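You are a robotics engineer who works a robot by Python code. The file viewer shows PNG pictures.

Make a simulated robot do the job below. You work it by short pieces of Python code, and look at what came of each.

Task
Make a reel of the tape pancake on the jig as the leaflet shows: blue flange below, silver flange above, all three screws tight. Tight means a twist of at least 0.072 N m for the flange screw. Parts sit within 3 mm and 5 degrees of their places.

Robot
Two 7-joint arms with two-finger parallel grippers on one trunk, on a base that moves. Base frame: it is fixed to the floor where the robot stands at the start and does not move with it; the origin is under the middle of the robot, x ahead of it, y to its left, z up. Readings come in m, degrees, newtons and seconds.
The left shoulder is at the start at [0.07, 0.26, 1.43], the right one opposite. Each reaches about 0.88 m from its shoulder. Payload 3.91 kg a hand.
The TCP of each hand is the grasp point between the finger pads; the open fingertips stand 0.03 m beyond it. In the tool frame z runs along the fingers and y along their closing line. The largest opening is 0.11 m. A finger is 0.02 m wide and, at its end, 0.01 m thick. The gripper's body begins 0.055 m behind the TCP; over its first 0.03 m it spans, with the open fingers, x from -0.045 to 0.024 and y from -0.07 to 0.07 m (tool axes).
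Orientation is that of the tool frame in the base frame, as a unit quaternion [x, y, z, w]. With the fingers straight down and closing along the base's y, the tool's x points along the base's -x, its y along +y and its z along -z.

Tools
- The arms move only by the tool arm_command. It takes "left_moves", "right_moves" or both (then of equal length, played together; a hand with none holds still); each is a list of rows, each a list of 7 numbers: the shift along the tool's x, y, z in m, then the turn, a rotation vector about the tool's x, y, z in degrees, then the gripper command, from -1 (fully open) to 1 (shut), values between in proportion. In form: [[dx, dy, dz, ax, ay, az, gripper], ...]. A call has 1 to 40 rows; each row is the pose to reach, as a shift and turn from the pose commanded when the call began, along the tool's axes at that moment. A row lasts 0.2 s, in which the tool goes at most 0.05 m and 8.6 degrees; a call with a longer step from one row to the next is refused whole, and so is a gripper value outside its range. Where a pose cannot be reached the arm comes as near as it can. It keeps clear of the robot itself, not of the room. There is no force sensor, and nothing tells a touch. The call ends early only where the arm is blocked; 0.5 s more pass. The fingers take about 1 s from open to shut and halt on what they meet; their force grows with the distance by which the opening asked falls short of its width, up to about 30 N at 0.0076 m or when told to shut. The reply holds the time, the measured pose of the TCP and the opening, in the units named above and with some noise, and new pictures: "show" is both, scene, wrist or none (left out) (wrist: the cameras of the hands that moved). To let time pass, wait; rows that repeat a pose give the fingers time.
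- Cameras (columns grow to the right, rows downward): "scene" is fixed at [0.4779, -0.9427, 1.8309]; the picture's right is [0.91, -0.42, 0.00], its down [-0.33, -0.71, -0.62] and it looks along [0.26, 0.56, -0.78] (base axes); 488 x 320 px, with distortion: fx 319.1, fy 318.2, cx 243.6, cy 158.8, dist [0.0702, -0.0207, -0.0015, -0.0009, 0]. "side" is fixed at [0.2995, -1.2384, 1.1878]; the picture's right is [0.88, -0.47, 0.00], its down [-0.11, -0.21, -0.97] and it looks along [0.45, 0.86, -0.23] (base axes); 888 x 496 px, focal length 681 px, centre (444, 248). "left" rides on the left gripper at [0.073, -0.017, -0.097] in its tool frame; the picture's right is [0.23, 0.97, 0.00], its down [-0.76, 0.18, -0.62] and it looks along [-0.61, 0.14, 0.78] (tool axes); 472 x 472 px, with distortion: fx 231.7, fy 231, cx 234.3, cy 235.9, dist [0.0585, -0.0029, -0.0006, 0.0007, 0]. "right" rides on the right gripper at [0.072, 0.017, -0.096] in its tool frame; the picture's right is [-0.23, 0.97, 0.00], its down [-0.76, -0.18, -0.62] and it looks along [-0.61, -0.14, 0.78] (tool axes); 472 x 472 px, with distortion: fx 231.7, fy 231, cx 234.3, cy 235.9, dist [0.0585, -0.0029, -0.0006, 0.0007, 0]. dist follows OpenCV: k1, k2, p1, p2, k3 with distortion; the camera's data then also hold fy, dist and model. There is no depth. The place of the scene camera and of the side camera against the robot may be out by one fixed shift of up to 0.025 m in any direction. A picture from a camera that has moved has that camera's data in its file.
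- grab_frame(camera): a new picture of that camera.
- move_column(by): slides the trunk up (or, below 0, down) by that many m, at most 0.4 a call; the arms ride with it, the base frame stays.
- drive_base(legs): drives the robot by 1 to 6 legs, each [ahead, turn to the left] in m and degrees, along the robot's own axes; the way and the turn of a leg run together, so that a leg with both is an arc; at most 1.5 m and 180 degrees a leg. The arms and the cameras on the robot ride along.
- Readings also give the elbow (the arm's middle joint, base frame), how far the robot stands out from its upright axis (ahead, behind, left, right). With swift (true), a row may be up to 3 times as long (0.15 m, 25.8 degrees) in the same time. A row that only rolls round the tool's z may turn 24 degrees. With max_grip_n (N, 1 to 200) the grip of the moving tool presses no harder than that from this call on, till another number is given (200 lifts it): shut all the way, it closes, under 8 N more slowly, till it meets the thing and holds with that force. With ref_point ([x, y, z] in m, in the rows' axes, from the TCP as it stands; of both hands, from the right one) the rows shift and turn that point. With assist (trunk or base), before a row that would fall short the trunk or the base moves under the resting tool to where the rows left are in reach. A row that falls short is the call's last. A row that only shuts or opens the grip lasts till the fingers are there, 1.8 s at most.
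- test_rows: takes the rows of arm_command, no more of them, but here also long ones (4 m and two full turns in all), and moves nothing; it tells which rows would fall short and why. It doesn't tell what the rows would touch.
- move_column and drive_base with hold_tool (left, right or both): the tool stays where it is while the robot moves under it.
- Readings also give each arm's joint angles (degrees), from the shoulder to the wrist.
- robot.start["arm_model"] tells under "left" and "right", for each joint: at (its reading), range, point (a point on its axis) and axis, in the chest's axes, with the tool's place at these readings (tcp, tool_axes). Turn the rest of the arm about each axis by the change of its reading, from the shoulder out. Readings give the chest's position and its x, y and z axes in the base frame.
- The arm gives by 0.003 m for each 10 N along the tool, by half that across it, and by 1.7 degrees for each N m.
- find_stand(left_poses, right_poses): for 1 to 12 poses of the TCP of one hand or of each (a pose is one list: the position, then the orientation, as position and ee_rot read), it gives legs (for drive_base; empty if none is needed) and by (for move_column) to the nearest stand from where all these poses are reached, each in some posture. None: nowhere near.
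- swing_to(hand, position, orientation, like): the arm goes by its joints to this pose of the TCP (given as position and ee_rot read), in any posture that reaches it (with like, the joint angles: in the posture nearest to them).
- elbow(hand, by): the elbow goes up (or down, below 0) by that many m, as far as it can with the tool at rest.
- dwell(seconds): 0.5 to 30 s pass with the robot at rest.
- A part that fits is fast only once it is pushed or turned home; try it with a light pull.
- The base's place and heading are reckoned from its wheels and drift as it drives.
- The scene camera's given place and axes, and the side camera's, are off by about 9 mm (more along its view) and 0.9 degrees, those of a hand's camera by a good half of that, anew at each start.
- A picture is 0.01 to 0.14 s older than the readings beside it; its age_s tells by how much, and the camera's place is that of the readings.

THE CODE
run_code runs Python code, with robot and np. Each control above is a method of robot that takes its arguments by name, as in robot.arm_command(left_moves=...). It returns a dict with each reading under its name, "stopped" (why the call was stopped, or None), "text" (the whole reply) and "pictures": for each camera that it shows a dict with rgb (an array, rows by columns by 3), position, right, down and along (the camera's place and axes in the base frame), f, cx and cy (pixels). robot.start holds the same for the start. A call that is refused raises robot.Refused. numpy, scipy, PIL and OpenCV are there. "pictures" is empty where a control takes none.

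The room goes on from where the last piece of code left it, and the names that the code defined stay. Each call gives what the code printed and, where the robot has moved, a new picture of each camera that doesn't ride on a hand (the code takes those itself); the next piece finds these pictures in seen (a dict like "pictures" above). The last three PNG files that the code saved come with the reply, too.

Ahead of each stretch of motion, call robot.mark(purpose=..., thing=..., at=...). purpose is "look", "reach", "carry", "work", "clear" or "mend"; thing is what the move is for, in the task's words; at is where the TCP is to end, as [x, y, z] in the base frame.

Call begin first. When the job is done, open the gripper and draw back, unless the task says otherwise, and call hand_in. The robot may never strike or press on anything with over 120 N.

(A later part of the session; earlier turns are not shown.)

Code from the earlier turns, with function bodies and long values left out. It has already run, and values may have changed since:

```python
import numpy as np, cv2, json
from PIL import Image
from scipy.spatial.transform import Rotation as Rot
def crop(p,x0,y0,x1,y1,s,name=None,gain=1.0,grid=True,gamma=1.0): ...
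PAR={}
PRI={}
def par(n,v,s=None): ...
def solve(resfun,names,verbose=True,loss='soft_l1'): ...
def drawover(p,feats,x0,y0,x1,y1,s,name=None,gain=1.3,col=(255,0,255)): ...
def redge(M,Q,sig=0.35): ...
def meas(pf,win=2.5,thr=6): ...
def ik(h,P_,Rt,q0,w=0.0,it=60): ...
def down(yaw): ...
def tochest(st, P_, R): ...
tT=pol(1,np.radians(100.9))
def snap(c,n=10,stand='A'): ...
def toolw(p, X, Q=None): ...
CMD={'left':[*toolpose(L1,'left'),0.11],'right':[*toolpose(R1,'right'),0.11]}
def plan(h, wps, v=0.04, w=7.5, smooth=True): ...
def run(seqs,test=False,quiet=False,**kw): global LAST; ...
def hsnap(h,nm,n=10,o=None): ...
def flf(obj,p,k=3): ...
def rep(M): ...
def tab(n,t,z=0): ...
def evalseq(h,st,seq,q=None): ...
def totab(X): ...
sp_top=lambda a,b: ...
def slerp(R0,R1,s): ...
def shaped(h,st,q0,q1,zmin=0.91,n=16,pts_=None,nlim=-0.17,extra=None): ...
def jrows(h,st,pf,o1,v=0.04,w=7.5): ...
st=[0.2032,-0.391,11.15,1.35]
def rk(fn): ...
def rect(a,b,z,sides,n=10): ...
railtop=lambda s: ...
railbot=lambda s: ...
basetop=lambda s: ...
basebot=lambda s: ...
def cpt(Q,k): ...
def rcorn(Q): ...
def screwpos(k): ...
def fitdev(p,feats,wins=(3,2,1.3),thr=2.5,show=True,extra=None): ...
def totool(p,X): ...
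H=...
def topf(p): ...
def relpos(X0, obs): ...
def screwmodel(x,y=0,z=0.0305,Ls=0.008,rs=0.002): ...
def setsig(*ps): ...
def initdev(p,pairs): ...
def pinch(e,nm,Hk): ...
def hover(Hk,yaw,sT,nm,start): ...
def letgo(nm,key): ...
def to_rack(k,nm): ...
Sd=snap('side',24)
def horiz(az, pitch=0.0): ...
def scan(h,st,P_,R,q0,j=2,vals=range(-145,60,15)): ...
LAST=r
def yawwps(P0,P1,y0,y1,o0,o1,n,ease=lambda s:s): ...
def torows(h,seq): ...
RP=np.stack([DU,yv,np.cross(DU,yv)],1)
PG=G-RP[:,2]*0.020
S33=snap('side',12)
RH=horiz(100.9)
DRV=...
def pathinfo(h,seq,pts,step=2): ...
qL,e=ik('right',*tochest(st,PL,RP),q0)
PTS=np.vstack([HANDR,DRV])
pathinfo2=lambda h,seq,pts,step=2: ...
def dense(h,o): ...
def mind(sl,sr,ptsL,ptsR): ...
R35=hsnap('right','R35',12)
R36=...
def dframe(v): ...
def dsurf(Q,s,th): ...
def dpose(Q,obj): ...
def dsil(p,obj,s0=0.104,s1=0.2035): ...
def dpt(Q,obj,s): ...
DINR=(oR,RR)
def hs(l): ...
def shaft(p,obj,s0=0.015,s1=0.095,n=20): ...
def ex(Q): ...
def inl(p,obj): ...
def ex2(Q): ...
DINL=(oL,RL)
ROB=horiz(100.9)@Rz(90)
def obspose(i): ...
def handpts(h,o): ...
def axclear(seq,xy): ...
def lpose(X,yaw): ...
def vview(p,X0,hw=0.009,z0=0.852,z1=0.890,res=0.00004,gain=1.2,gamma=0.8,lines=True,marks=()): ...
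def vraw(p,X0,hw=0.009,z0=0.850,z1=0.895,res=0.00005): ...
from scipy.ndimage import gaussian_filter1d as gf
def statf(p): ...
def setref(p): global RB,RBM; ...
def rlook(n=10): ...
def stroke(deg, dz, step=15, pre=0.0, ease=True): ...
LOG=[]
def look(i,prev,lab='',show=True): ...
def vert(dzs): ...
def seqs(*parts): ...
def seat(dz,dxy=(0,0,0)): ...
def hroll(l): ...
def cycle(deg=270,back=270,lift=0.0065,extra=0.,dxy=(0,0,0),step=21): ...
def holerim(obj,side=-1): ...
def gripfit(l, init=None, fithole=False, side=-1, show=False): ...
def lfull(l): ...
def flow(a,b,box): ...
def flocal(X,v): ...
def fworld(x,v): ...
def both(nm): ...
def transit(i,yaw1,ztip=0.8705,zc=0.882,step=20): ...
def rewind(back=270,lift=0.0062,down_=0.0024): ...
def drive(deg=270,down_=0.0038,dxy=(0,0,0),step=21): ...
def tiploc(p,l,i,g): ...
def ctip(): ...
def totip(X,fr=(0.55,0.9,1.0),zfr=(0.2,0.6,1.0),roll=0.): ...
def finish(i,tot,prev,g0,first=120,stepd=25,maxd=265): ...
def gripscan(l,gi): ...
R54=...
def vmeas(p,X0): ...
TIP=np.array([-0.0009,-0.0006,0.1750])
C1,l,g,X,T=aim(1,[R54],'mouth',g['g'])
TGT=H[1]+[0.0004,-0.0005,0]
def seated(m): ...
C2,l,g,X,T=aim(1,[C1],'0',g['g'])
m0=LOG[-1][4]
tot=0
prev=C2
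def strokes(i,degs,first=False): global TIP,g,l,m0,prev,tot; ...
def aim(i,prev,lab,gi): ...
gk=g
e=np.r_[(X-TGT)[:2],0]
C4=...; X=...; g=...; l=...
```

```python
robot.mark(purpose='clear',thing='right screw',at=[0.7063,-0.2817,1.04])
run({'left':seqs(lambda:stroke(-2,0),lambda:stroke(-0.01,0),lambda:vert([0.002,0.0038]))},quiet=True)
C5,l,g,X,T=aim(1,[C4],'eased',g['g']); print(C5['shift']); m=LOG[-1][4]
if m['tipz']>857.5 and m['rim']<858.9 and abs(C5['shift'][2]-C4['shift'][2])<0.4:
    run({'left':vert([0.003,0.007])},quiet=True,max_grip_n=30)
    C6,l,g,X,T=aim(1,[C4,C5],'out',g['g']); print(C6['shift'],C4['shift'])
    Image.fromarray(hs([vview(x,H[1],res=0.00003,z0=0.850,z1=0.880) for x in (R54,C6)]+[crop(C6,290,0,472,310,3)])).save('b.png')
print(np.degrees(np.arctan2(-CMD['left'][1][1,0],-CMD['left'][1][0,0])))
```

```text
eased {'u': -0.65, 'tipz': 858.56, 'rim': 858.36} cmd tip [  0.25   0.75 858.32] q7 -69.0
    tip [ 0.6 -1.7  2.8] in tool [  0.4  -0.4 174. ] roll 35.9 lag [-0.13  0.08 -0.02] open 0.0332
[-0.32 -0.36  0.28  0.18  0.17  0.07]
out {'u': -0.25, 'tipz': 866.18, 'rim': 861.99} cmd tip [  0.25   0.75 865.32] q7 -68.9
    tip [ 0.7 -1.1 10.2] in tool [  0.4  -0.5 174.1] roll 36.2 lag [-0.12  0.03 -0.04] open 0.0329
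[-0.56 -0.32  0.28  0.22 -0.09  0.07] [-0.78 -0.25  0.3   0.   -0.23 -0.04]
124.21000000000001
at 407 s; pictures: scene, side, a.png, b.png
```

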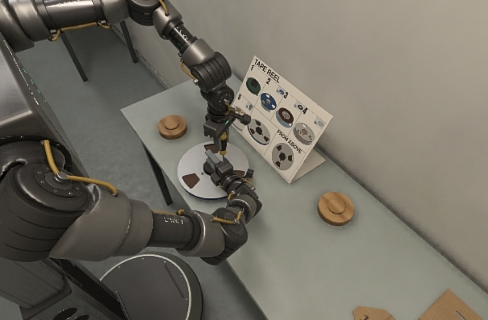

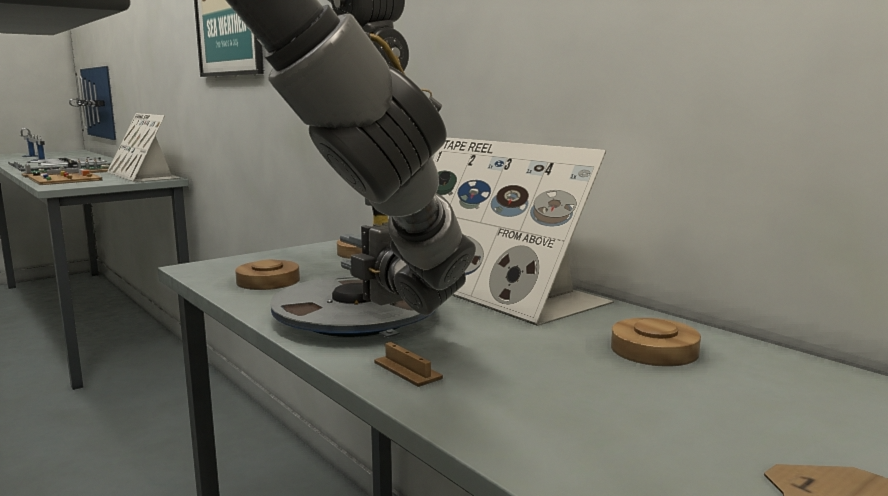

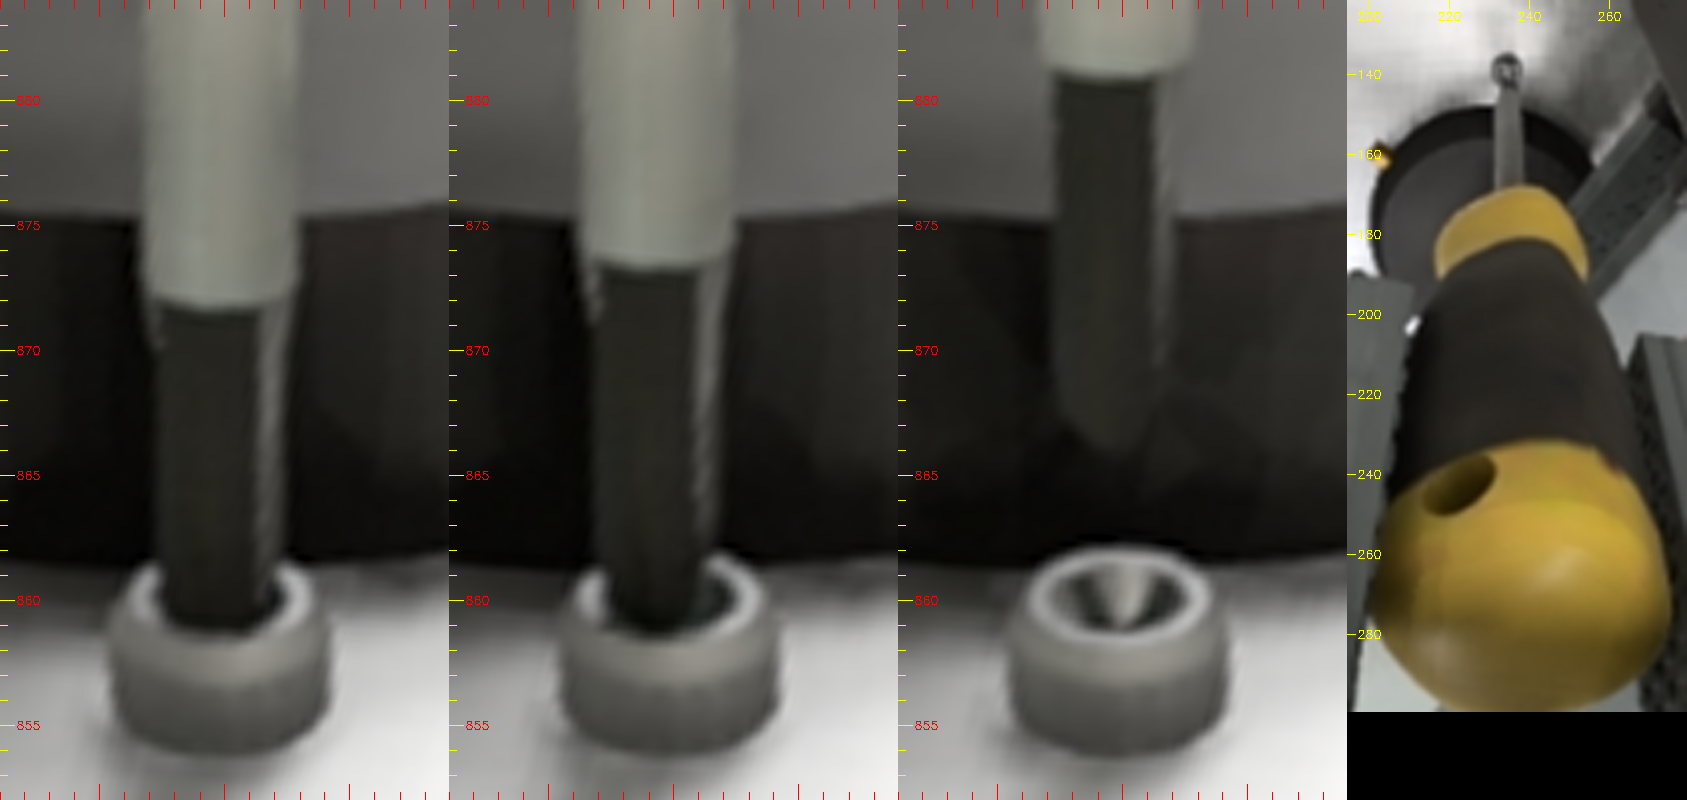

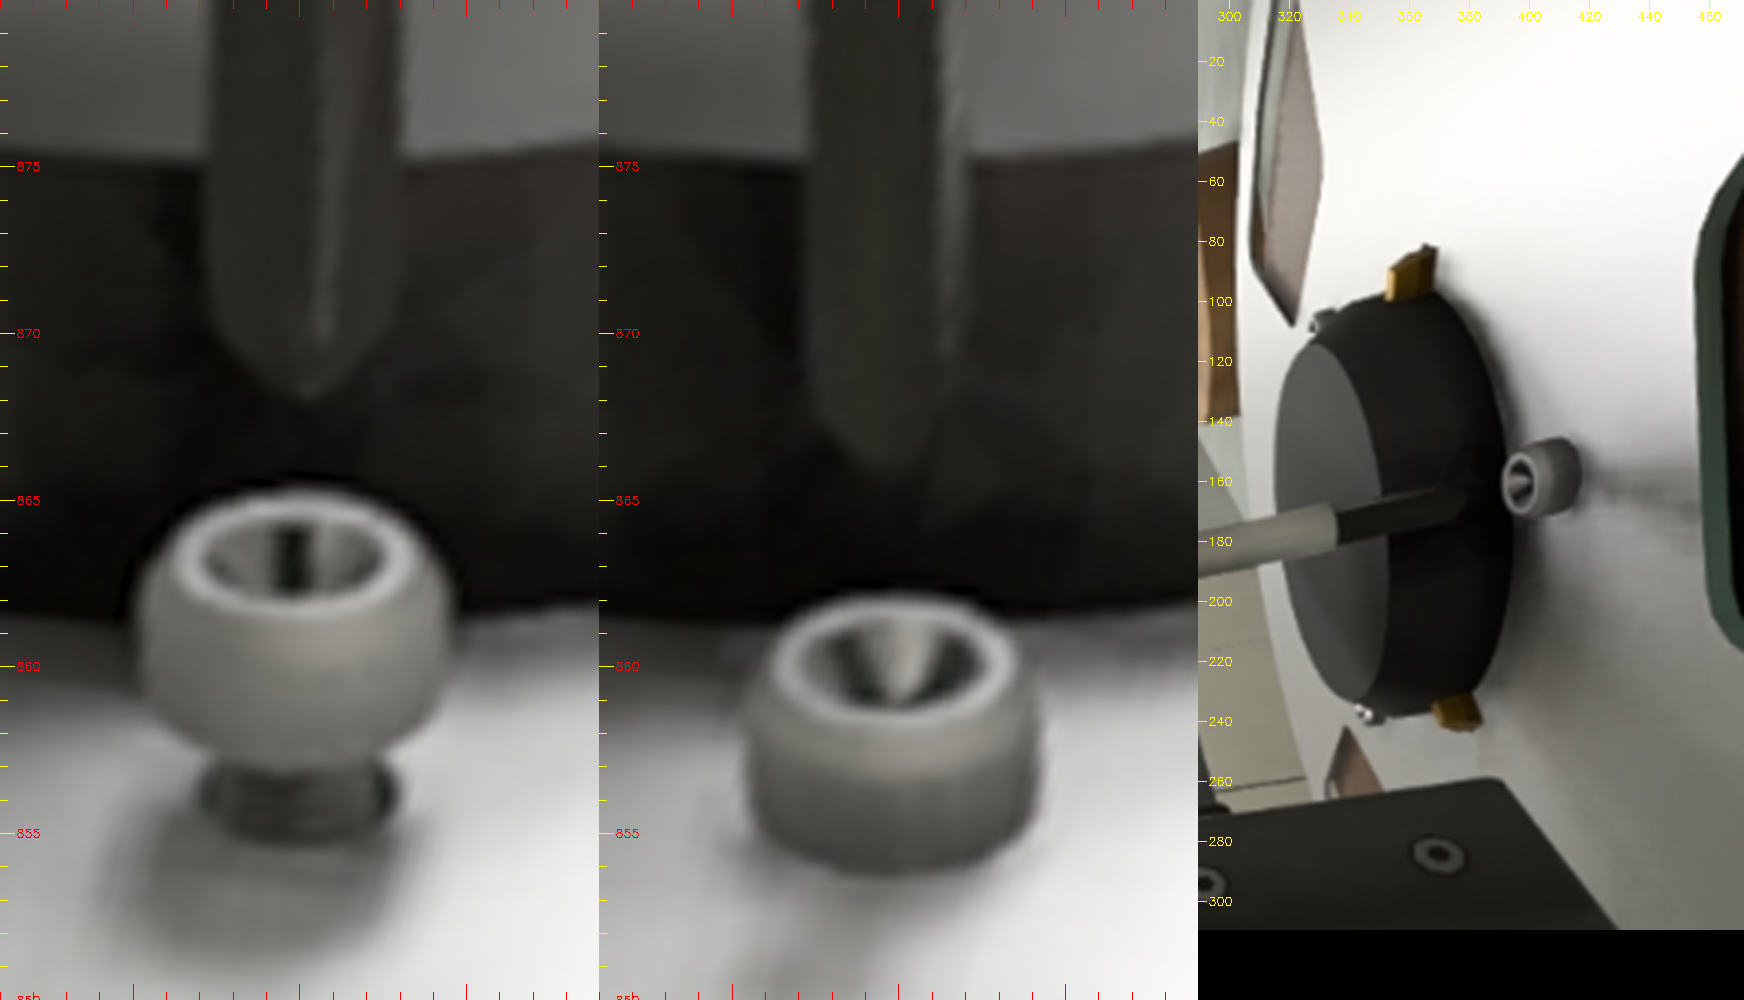

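```python
TIP=np.array([0.0003,-0.0005,0.1742])
XH=np.r_[H[1][:2],0.888]; YH=285.9-(36.2-3.7)
c0=ctip(); y0=124.21; N=19
ss=lambda x:(lambda t:t*t*(3-2*t))(np.clip(x,0,1))
w=np.r_[0.5,np.ones(N-4),0.5]; sy=np.r_[np.cumsum(w)/w.sum(),1,1]
sl=[]
for k in range(N):
    R=down(y0+(YH-y0)*sy[k]); sl.append((c0+(XH-c0)*ss((k+1)/7)-R@TIP,R,0.))
PH2=np.r_[H[1][:2],0.888+0.1187]-RH[:,2]*0.0205; dn,dt=np.array(totab(H[1]))-np.array(totab(H[0]))
wps=[(tab(-0.083+dn,-0.05+dt,0.94),ROB,0.03,0.025),(tab(-0.066+dn,-0.068+dt,0.975),slerp(RH,ROB,0.5),0.04),(PH2-tT*0.042,RH,0.046)]
sr=plan('right',wps); print(len(sl),len(sr))
print(axclear(sr,H[1][:2])); 
LP=np.vstack([handpts('left',0.033)]); print(mind(sl,sr,LP,handpts('right',0.045)))
print(evalseq('right',st,sr)[:3],evalseq('left',st,sl)[:3])
r=run({'left':sl,'right':sr},test=True)
if 'short' not in r['text'] and mind(sl,sr,LP,handpts('right',0.045)).min()>0.02:
    robot.mark(purpose='reach',thing='screwdriver',at=[float(x) for x in PH2])
    run({'left':sl,'right':sr})
    R55=hsnap('right','R55',12); L55=hsnap('left','L55',12); S55=snap('side',12); setsig(R55,L55)
    Image.fromarray(hs([crop(L55,150,60,330,330,4,gain=1.2),crop(R55,110,0,340,290,4,gain=1.3)])).save('a.png')
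```

```text
19 17
[0.025 0.025 0.025 0.028 0.03  0.029 0.03  0.032 0.035 0.037 0.037 0.036 0.036 0.037 0.038 0.039 0.04 ]
[0.027 0.039 0.045 0.046 0.045 0.042 0.04  0.038 0.039 0.041 0.041 0.04  0.039 0.033 0.025 0.019 0.018 0.018 0.018]
(np.float64(3.408998904757303e-07), np.float64(36.571464551692266), array([0.1546, 0.1255])) (np.float64(4.3274864770690704e-07), np.float64(7.517891527120298), array([0.1776, 0.1665]))
19 rows: every row is in reach
at 407 s; pictures: scene, side
```

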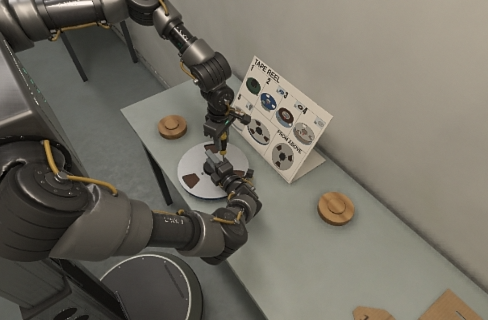

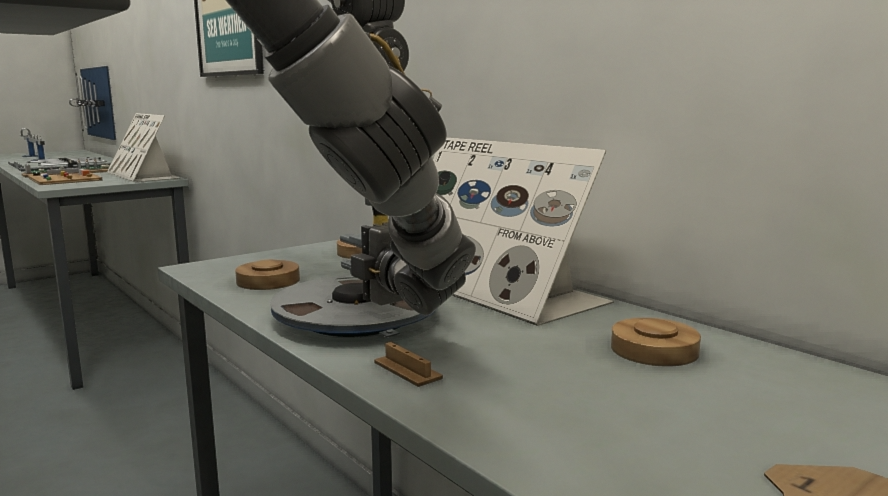

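```python
robot.mark(purpose='reach',thing='screwdriver',at=[float(x) for x in PH2])
run({'left':sl,'right':sr})
R55=hsnap('right','R55',12); L55=hsnap('left','L55',12); S55=snap('side',12); setsig(R55,L55)
fitdev(L55,topf(L55),show=False); g=gripscan(L55,g['g']); print(g)
gg=g['g']; Rg=Rot.from_rotvec([gg[3],gg[4],0]).as_matrix()@DINL[1]@Rot.from_euler('z',gg[5]).as_matrix()
Rw=(toolw(L55,np.eye(3))-toolw(L55,[0,0,0.])).T@Rg
par('dH3',np.r_[toolw(L55,g['tip']/1e3),Rot.from_matrix(Rw).as_rotvec()],[.001]*3+[.005]*3)
for w in (4,2.5,1.5):
    M=meas([(R55,[dsil(R55,'dH3',0.104,0.147),dsil(R55,'dH3',0.197),shaft(R55,'dH3',0.015,0.095),holerim('dH3',1)]),(S55,[shaft(S55,'dH3',0.015,0.05)])],w,5)
    solve(lambda Q:redge(M,Q,0.5),['dH3','d_R55'],verbose=(w==1.5),loss='cauchy')
rep(M)
oR,RR=inl(R55,'dH3'); print('in right: neck',oR+RR[:,2]*0.1187,'axis',RR[:,2],'hole',RR[:,0],'was',DINR[1][:,0])
Image.fromarray(hs([crop(L55,150,60,330,330,4,gain=1.2),drawover(R55,[dsil(R55,'dH3'),shaft(R55,'dH3',0.015,0.095),holerim('dH3',1)],110,0,340,290,4)])).save('a.png')
```

```text
left t 410.6 at [ 0.7077 -0.2807  1.0622] read [ 0.7068 -0.2821  1.0628] off cmd mm [ 1.   1.4 -0. ] deg [-0.31 -0.17 -0.08] open 0.0329 q [87.4, -1.4, -108.8, 78.6, -70.7, 1.1, 52.9] chest z 1.4321
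right t 410.6 at [ 0.7186 -0.343   1.0078] read [ 0.7174 -0.3436  1.007 ] off cmd mm [0.4 0.1 1.1] deg [-0.16  0.03 -0.14] open 0.0459 q [49.1, 27.2, -99.5, 64.6, 13.9, 51.6, -124.2] chest z 1.4321
{'roll': 35.7, 'slide': 4.35, 'tip': array([ -0.8,  -0.4, 172.4]), 'g': array([ 0.0014,  0.0001,  0.0043,  0.0005, -0.0113,  0.6228])}
dH3 [ 0.7074 -0.2839  0.8902 -0.0174 -0.0102 -1.2044] +- [0.0003 0.0007 0.0007 0.0027 0.0034 0.0045]
d_R55 [ 0.0002 -0.0002 -0.0002  0.      0.0002 -0.    ] +- [0.0004 0.0007 0.0007 0.0012 0.0012 0.0012]
R55 126 0.11 0.25; R55 89 -0.03 0.13; R55 33 0.07 0.11; R55 12 0.57 0.57; side 39 0.02 0.13; 
in right: neck [0.0015 0.0004 0.0625] axis [0.9999 0.0036 0.0157] hole [ 0.0148  0.1776 -0.984 ] was [ 0.0098  0.0954 -0.9954]
at 411 s; pictures: scene, side, a.png
```

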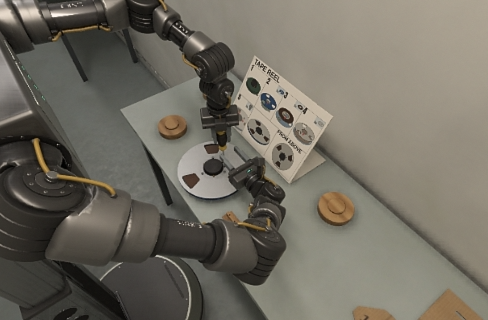

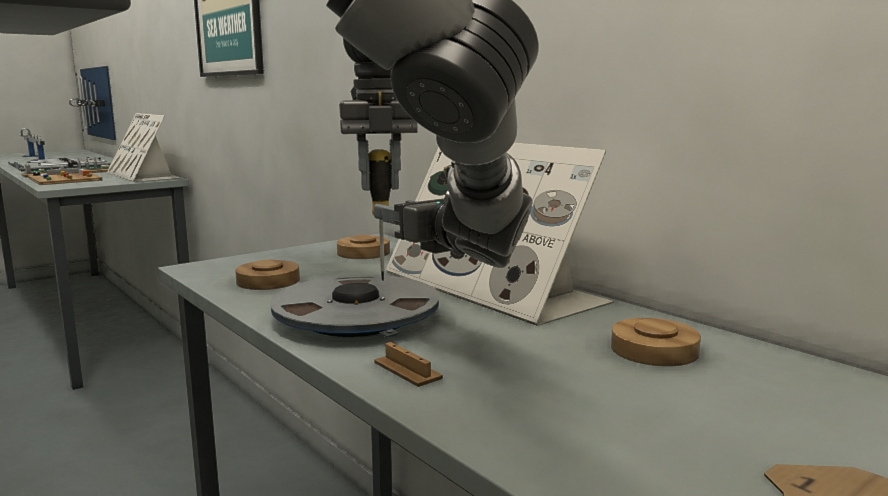

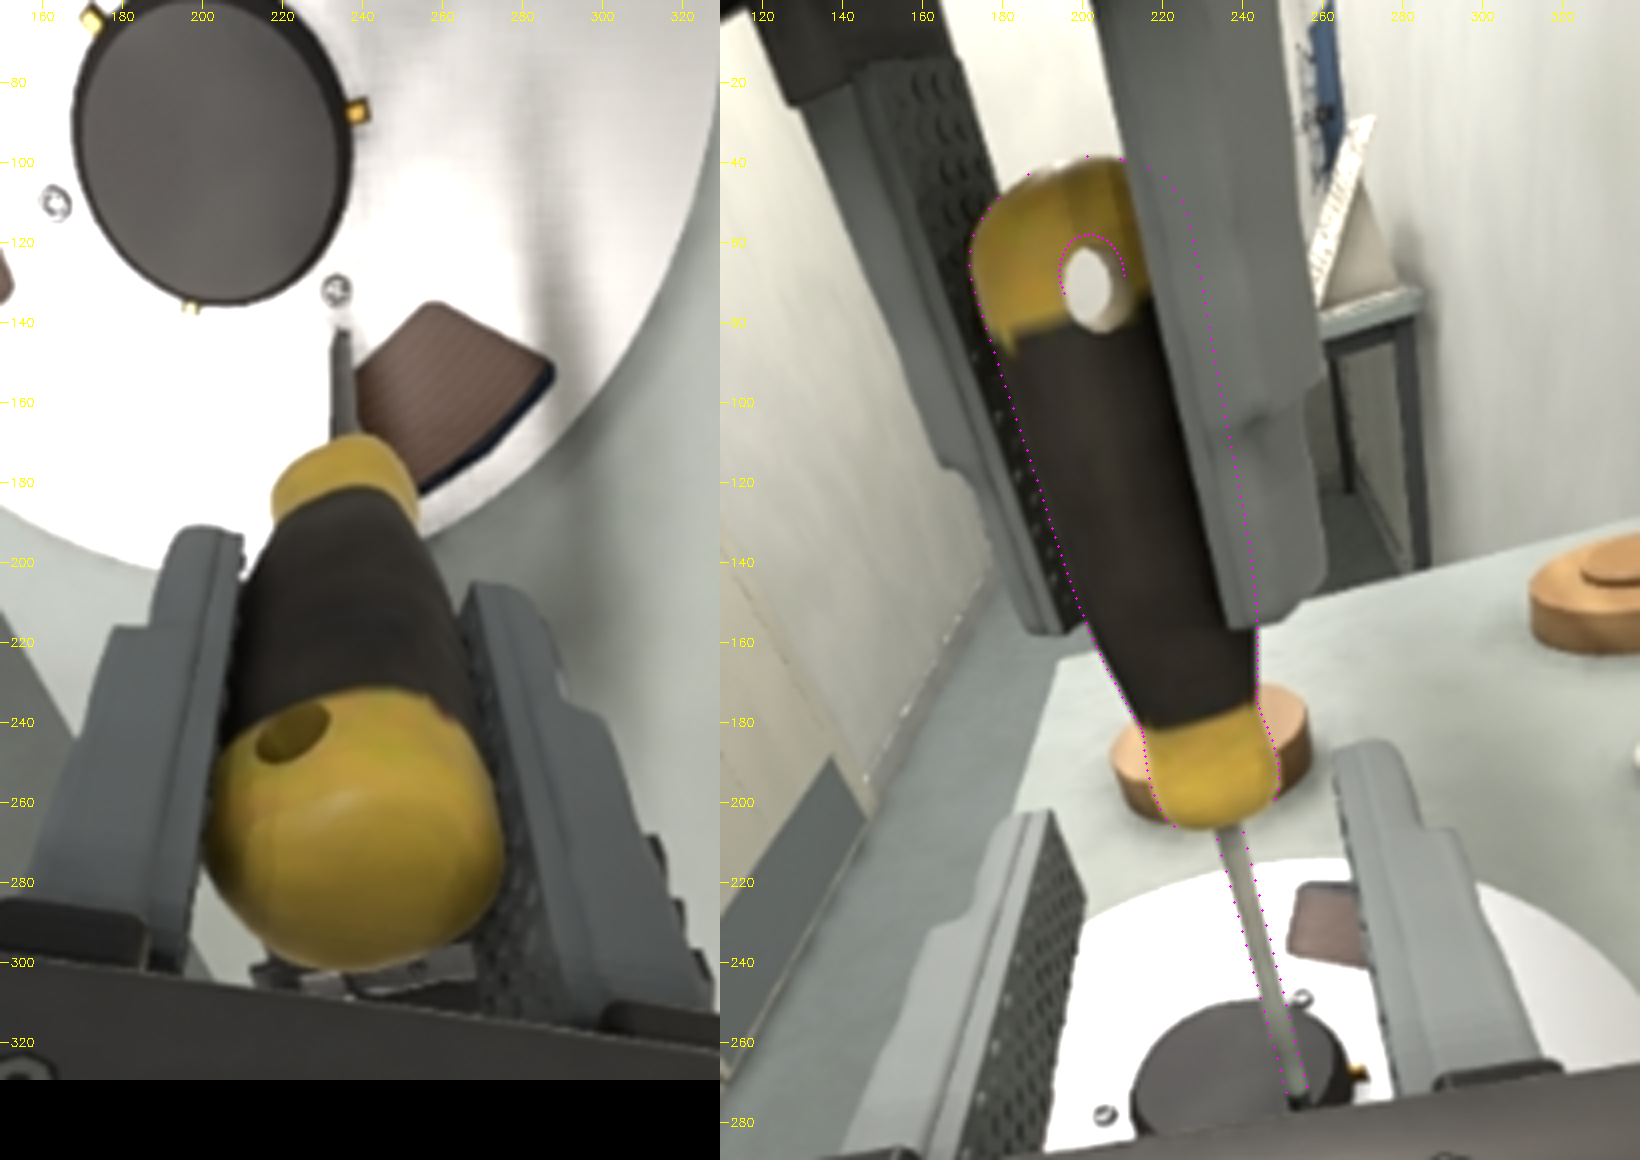

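```python
P0,R0,_=CMD['right']; PG2=P0+R0@[0.001,0.0004,0.042]
run({'right':[(P0+(PG2-P0)*s,R0,o) for s,o in((0.3,0.046),(0.7,0.044),(0.93,0.042),(1,0.040))]+[(PG2,R0,0.0)]},max_grip_n=200)
R56=hsnap('right','R56',10); setsig(R56)
if 0.024<LAST['right_opening']<0.029:
    robot.mark(purpose='clear',thing='screwdriver',at=[float(x) for x in CMD['left'][0]])
    run({'left':[(CMD['left'][0],CMD['left'][1],0.052)]},max_grip_n=200)
R57=hsnap('right','R57',12); setsig(R57)
Image.fromarray(hs([crop(x,130,20,310,300,3,gain=1.2) for x in (R36,R56,R57)])).save('a.png')
```

```text
right t 412.5 at [ 0.7095 -0.301   1.0074] read [ 0.7107 -0.3011  1.0073] off cmd mm [-1.1  0.7 -0.3] deg [-0.16  0.26 -0.02] open 0.0268 q [49.1, 22.6, -99.4, 63.3, 13.4, 48.5, -124.2] chest z 1.4321
left t 413.5 at [ 0.7066 -0.2806  1.0629] read [ 0.7071 -0.2817  1.0635] off cmd mm [-0.1  1.5  0.7] deg [-0.33 -0.09 -0.24] open 0.0519 q [87.4, -1.5, -108.8, 78.6, -70.8, 1.2, 52.8] chest z 1.4321
at 414 s; pictures: scene, side, a.png
```

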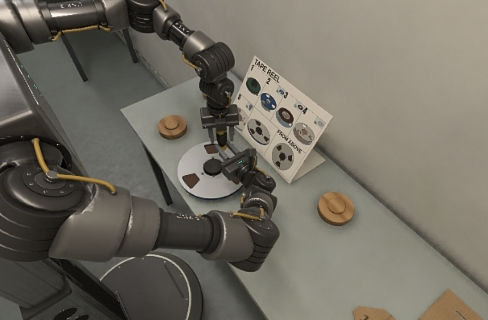

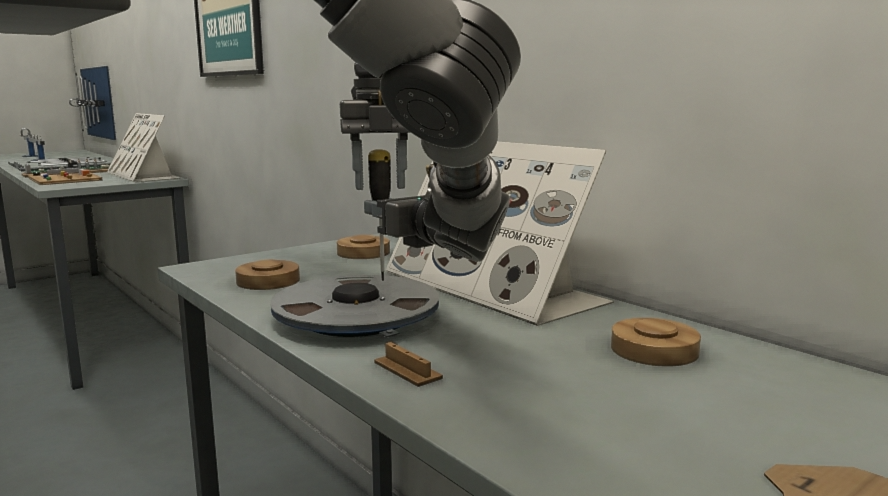

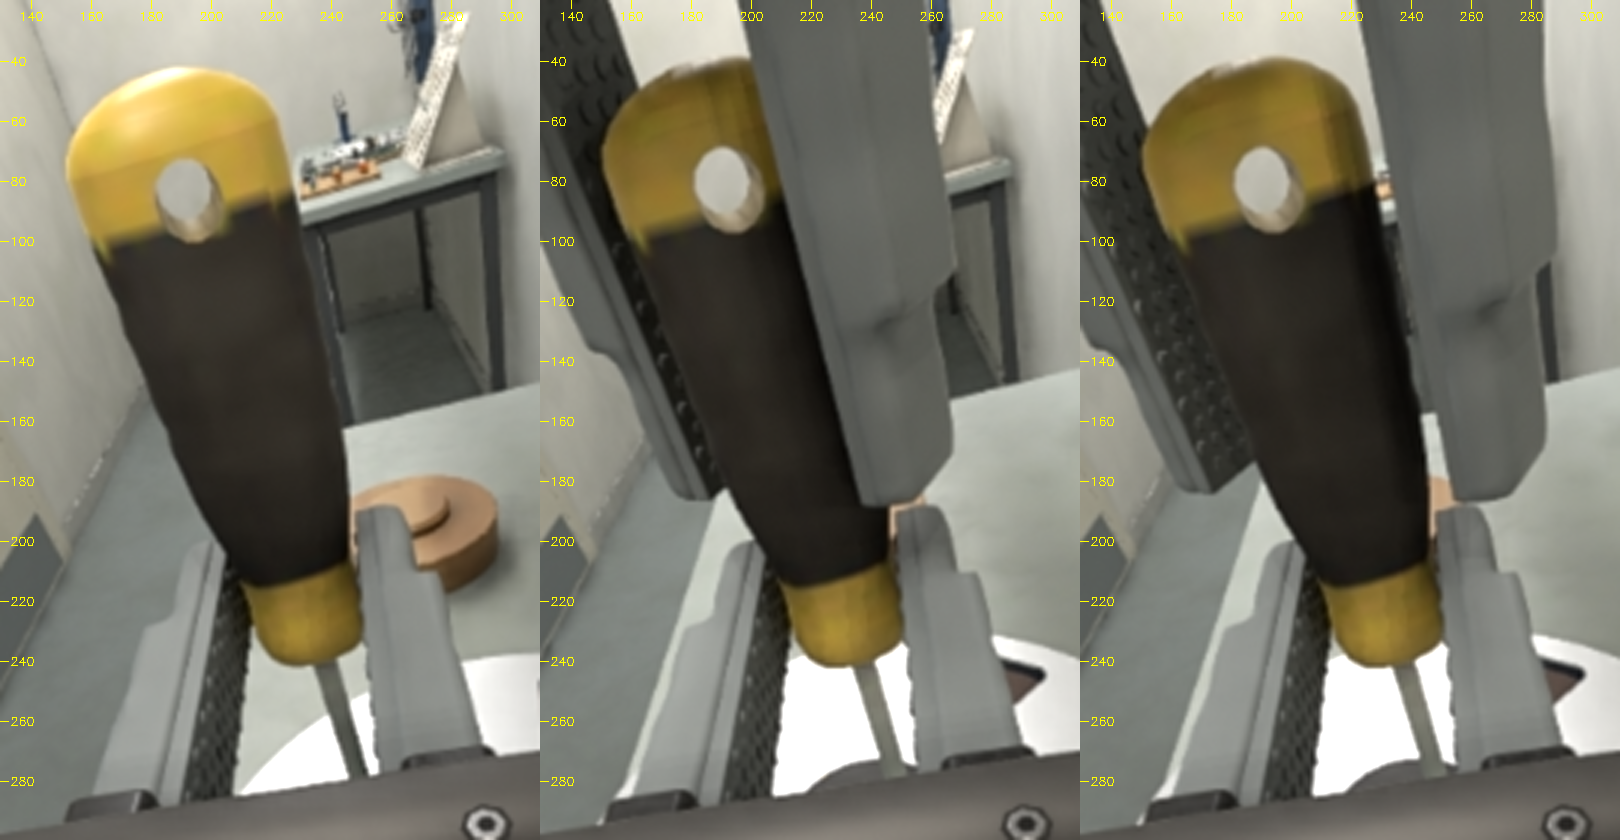

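```python
def inhand(p,nm):
    Rw=(toolw(p,np.eye(3))-toolw(p,[0,0,0.])).T
    par(nm,np.r_[toolw(p,DINR[0]),Rot.from_matrix(Rw@DINR[1]).as_rotvec()],[.003]*3+[.03]*3)
    for w in (4,2.5,1.5):
        M=meas([(p,[dsil(p,nm),shaft(p,nm,0.05,0.088),holerim(nm,1)])],w,5); solve(lambda Q:redge(M,Q,0.5),[nm],verbose=False,loss='cauchy')
    o,R=inl(p,nm); print(nm,'neck',o+R[:,2]*0.1187,'axis',R[:,2],'hole',R[:,0]); return o,R
I0=inhand(R35,'dI0'); I1=inhand(R57,'dI1')
# hand pose that puts the driver where it lay
Rrel=I0[1]@I1[1].T; RP2=RP@Rrel; n0=I0[0]+I0[1][:,2]*0.1187; n1=I1[0]+I1[1][:,2]*0.1187
PG3=PG+RP@n0-RP2@n1; print(PG3-PG,np.degrees(Rot.from_matrix(Rrel).as_rotvec()))
PL2=PG3+[0,0,0.045]
qa=np.array(LAST['right_joint angles'],float); qb,e=ik('right',*tochest(st,PL2,RP2),qL)
pf=shaped('right',st,qa,qb,zmin=0.883,pts_=PTS)
sr=[tuple(CMD['right'])]*3+jrows('right',st,pf,0.0,v=0.035,w=7.8)+[(PG3+[0,0,0.028],RP2,0.),(PG3+[0,0,0.015],RP2,0.),(PG3+[0,0,0.008],RP2,0.)]
Pl,Rl,_=CMD['left']; LEND=tab(-0.13,0.15,1.15)
sl=plan('left',[(Pl+[0,0,0.085],Rl,0.06,0.03),(LEND,Rl,0.08,0.03)])
pathinfo('right',sr,PTS,3); print(len(sl),evalseq('left',st,sl)[:3]); print(mind(sl,sr,handpts('left',0.055),np.vstack([handpts('right',0.027),DRV]))[:20])
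r=run({'left':sl,'right':sr},test=True)
```

```text
dI0 neck [0.0002 0.0001 0.0218] axis [ 1.     -0.0034  0.0038] hole [ 0.0042  0.1154 -0.9933]
dI1 neck [0.0012 0.0001 0.0203] axis [1.     0.0043 0.0014] hole [ 0.0009  0.105  -0.9945]
[-0.0003  0.0008 -0.0015] [ 0.6006 -0.1395 -0.4409]
35 rows worst 0.0000 margin 19 [0.1573 0.1343]
0 n,t [ 0.024 -0.061] z 1.008 lowest [ 0.027 -0.038] 0.889 leaflet 0.215 [  49.   23.  -99.   64.   13.   48. -124.]
3 n,t [ 0.025 -0.074] z 1.005 lowest [ 0.013 -0.055] 0.886 leaflet 0.215 [  50.   25.  -99.   66.   10.   47. -119.]
6 n,t [ 0.028 -0.106] z 0.997 lowest [-0.025 -0.1  ] 0.889 leaflet 0.217 [  52.   30.  -97.   70.    0.   42. -103.]
9 n,t [ 0.029 -0.133] z 0.991 lowest [-0.056 -0.135] 0.905 leaflet 0.212 [ 54.  33. -96.  74.  -9.  37. -88.]
12 n,t [ 0.029 -0.162] z 0.983 lowest [-0.08  -0.163] 0.929 leaflet 0.180 [ 57.  36. -96.  78. -20.  30. -71.]
15 n,t [ 0.027 -0.193] z 0.975 lowest [ 0.018 -0.189] 0.932 leaflet 0.160 [ 60.  38. -95.  80. -30.  22. -54.]
18 n,t [ 0.024 -0.231] z 0.966 lowest [ 0.103 -0.237] 0.914 leaflet 0.156 [ 63.  39. -95.  82. -41.  13. -35.]
21 n,t [ 0.023 -0.272] z 0.959 lowest [ 0.086 -0.309] 0.899 leaflet 0.334 [ 65.  40. -95.  83. -50.   5. -17.]
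24 n,t [ 0.024 -0.315] z 0.950 lowest [ 0.064 -0.38 ] 0.895 leaflet 0.326 [ 66.  39. -95.  83. -58.  -4.   2.]
27 n,t [ 0.022 -0.353] z 0.935 lowest [ 0.034 -0.436] 0.891 leaflet 9.000 [ 65.  39. -95.  81. -63. -12.  21.]
30 n,t [ 0.014 -0.384] z 0.909 lowest [-0.002 -0.383] 0.873 leaflet 9.000 [ 62.  38. -94.  78. -65. -18.  39.]
33 n,t [ 0.009 -0.393] z 0.866 lowest [-0.007 -0.392] 0.830 leaflet 9.000 [ 58.  35. -95.  70. -61. -19.  41.]
34 n,t [ 0.009 -0.393] z 0.859 lowest [-0.007 -0.392] 0.823 leaflet 9.000 [ 57.  35. -95.  69. -60. -19.  40.]
14 (np.float64(5.380085994651667e-07), np.float64(4.043286148071985), array([0.1729, 0.1683]))
[0.007 0.007 0.007 0.023 0.031 0.048 0.085 0.122 0.163 0.201 0.234 0.268 0.294 0.31  0.319 0.33  0.342 0.345 0.347 0.35 ]
35 rows: every row is in reach
at 414 s; pictures: scene, side
```

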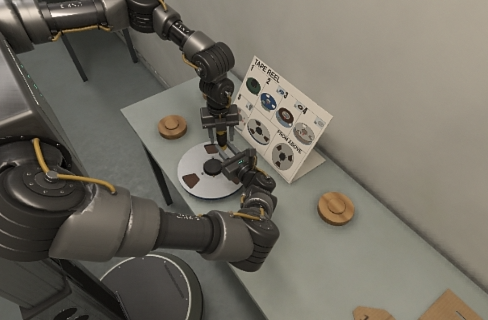

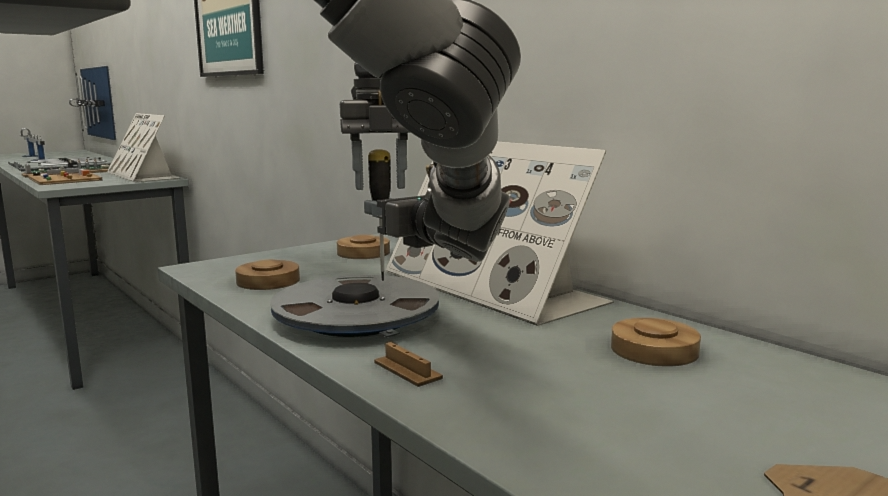

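```python
sr=[tuple(CMD['right'])]+sr
robot.mark(purpose='carry',thing='screwdriver',at=[float(x) for x in PG3])
run({'left':sl,'right':sr})
R58=hsnap('right','R58',12); setsig(R58); I2=inhand(R58,'dI2'); S58=snap('side',12)
o,R=dframe(PAR['dI2']); o0,R0_=dframe(PAR['dT']); print('neck now - at start',(o+R[:,2]*0.1187-o0-R0_[:,2]*0.1187)*1e3,'axis',R[:,2],R0_[:,2])
Image.fromarray(hs([crop(S33,475,330,615,440,6,gain=1.4),crop(S58,475,330,615,440,6,gain=1.4)])).save('a.png')
```

```text
left t 421.2 at [ 0.5176 -0.122   1.1498] read [ 0.5194 -0.1211  1.1516] off cmd mm [-1.7  1.5 -0.2] deg [-0.45  0.12 -0.23] open 0.08 q [103.0, 28.9, -112.8, 138.9, -70.2, -4.5, 79.1] chest z 1.4317
right t 421.2 at [ 0.7589 -0.6323  0.8597] read [ 0.7585 -0.6317  0.8593] off cmd mm [ 0.3 -1.5  0.6] deg [-0.04 -0.19  0.11] open 0.0263 q [56.5, 35.0, -93.3, 68.7, -60.1, -20.2, 39.1] chest z 1.4317
dI2 neck [0.0013 0.0004 0.0195] axis [ 0.9998 -0.0007  0.0198] hole [ 0.0198  0.0938 -0.9954]
neck now - at start [-0.6775 -1.1334  8.5533] axis [ 0.0401 -0.9982  0.0449] [ 0.0324 -0.998   0.0543]
at 421 s; pictures: scene, side, a.png
```

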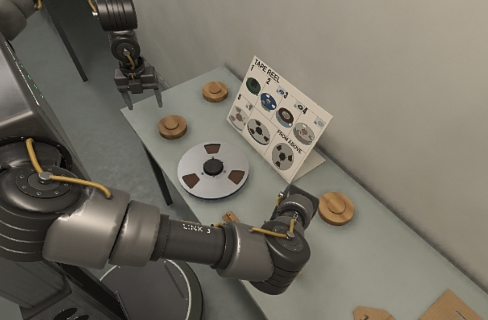

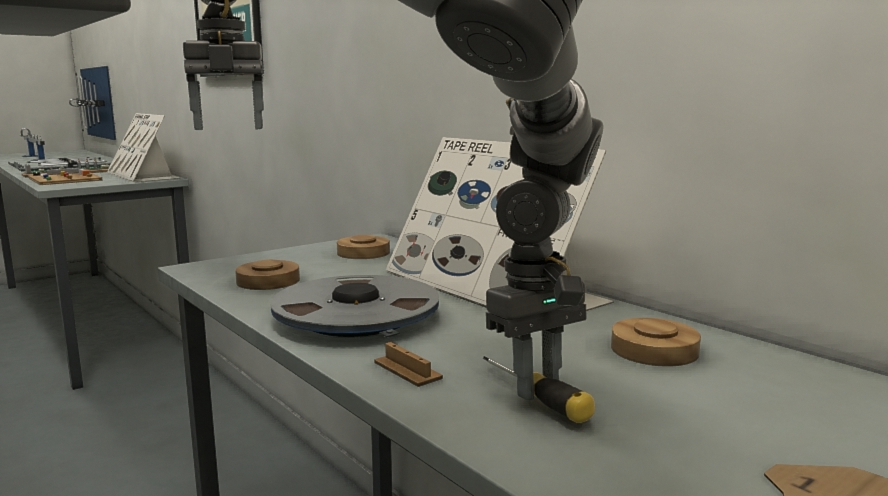

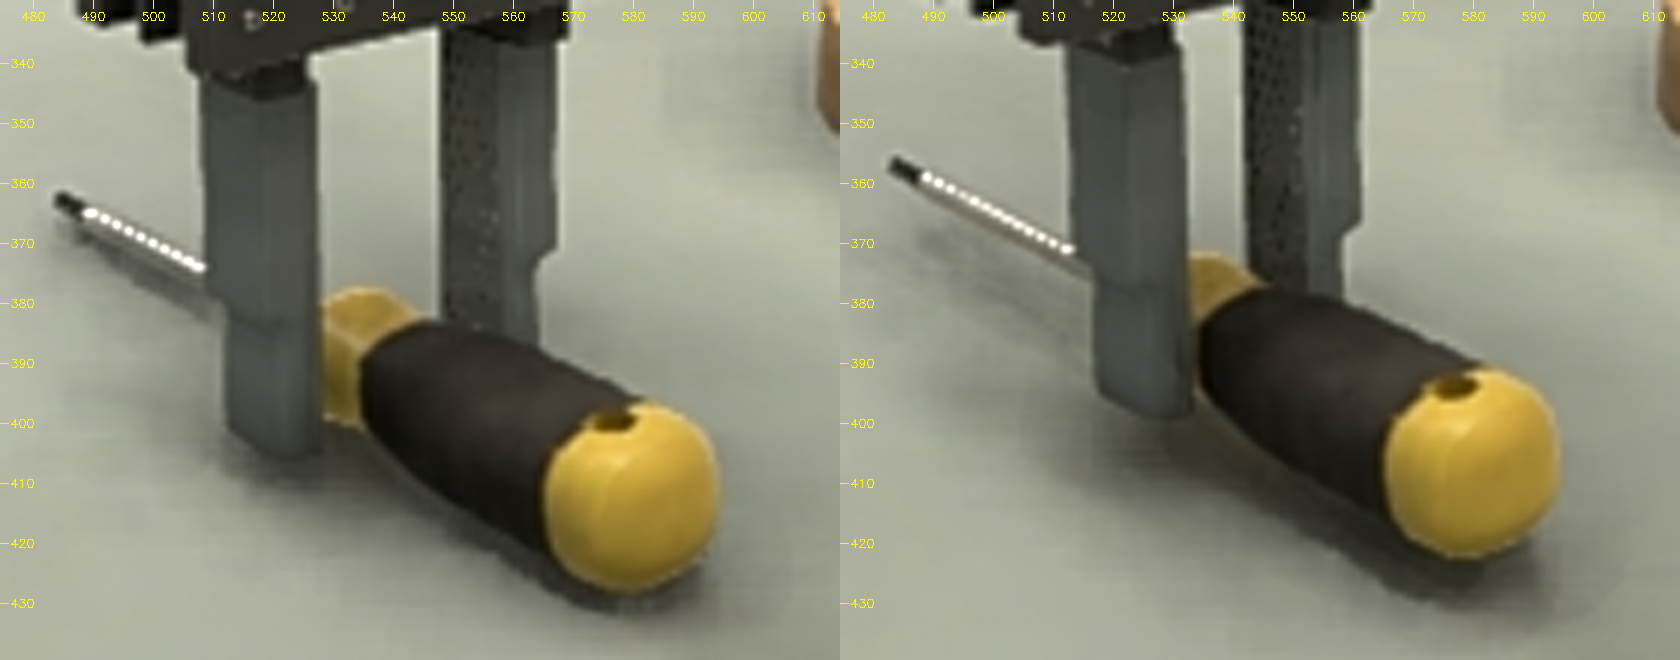

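```python
P0,R0,_=CMD['right']
run({'right':[(P0+[0,0,-z],R0,0.) for z in(0.004,0.007,0.0086)]},quiet=True)
robot.mark(purpose='clear',thing='screwdriver',at=[float(x) for x in CMD['right'][0]+[0,0,0.1]])
run({'right':[(CMD['right'][0],R0,0.052)]})
R59=hsnap('right','R59',10); S59=snap('side',10)
Image.fromarray(hs([crop(S33,475,330,615,440,5,gain=1.4),crop(S59,475,330,615,440,5,gain=1.4),crop(R59,130,20,310,300,2,gain=1.2)])).save('a.png')
```

```text
right t 422.9 at [ 0.758  -0.632   0.8503] read [ 0.7583 -0.6303  0.8514] off cmd mm [-0.5 -1.1 -0.1] deg [-0.25  0.22  0.08] open 0.0514 q [55.9, 34.0, -93.6, 66.3, -59.4, -19.5, 38.0] chest z 1.4317
at 423 s; pictures: scene, side, a.png
```

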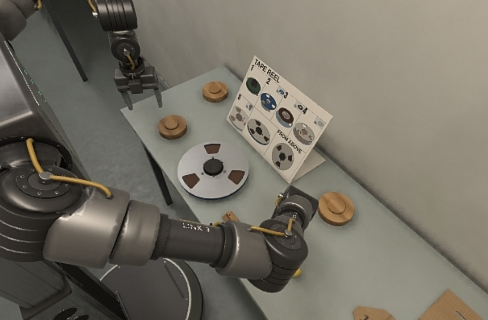

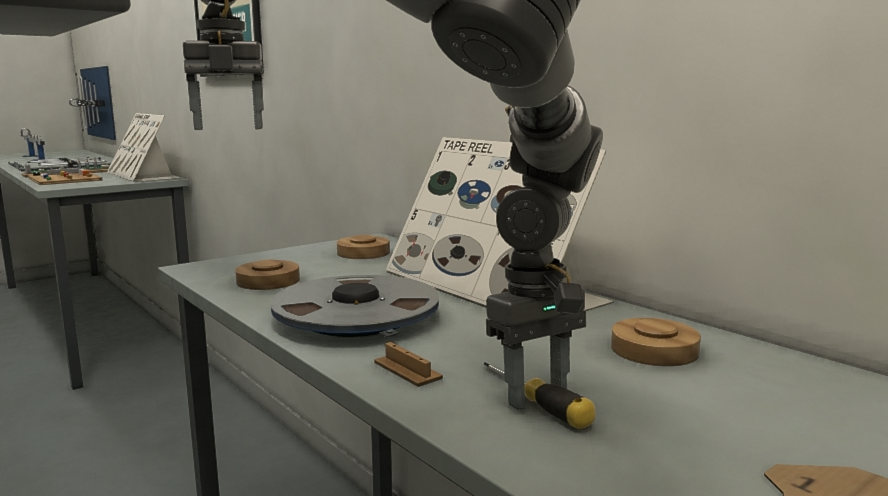

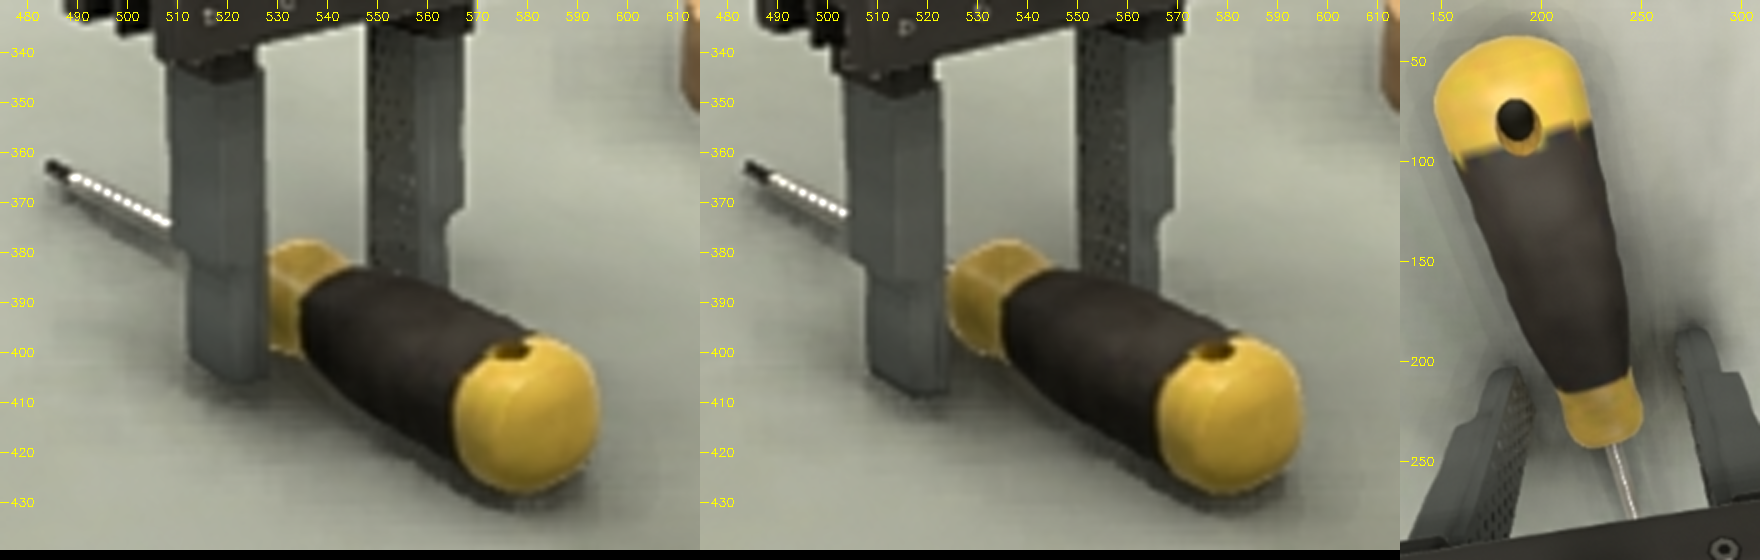

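```python
P0,R0,_=CMD['right']; REND=np.array([0.68,-0.65,0.99])
wps=[(P0+[0,0,0.055],R0,0.06,0.025),(REND,R0,0.08)]
sq=plan('right',wps); print(evalseq('right',st,sq)[:3]); r=run({'right':sq},test=True)
if 'short' not in r['text']:
    robot.mark(purpose='clear',thing='screwdriver',at=[float(x) for x in REND])
    run({'right':sq})
S60=snap('side',24); C60=snap('scene',16); L60=hsnap('left','L60',16); setsig(L60)
fitdev(L60,topf(L60))
par('topD',PAR['top'],[.002,.002,.004,.03,.05,.05])
for w in (3,2,1.3):
    M=meas([(L60,flf('topD',L60,2)+[sp_top(0,360)]),(S60,flf('topD',S60,2)),(C60,flf('topD',C60,2))],w,4)
    solve(lambda Q:redge(M,Q,0.5),['topD','d_L60'],verbose=False,loss='cauchy')
print('reel now - as seated (mm, deg)',np.round((PAR['topD']-PRI['topC'])*[1e3,1e3,1e3,57.3,57.3,57.3],2),'centre to spindle mm',np.round((PAR['topD'][:2]-PAR['jig'][:2])*1e3,2))
a=crop(Sd,255,265,455,350,8,gain=1.5); b=crop(S60,255,265,455,350,8,gain=1.5); Image.fromarray(np.vstack([a,b])).save('a.png')
crop(L60,0,0,472,330,4,'b.png',gain=1.1); crop(S60,0,0,888,496,2,'c.png');
```

```text
(np.float64(2.4866854676742697e-07), np.float64(3.7258348290899193), array([0.1681, 0.156 ]))
8 rows: every row is in reach
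right t 425.1 at [ 0.6795 -0.6514  0.9905] read [ 0.6791 -0.6499  0.9919] off cmd mm [-0.5 -1.4  0.5] deg [-0.27  0.09  0.07] open 0.0824 q [72.9, 49.1, -103.4, 109.5, -72.0, -21.1, 68.2] chest z 1.4315
L60 131 -0.02 0.06; L60 78 0.14 0.21; L60 25 -0.29 0.33; L60 26 -0.88 0.90; 
dev [ 0.0024 -0.0005  0.0002  0.0003 -0.0002  0.0018] TCP [ 0.5203 -0.122   1.1498]
reel now - as seated (mm, deg) [ 0.13 -0.37  0.   -0.23  0.   -0.11] centre to spindle mm [ 0.18 -0.09]
at 425 s; pictures: scene, side, a.png, b.png, c.png
```

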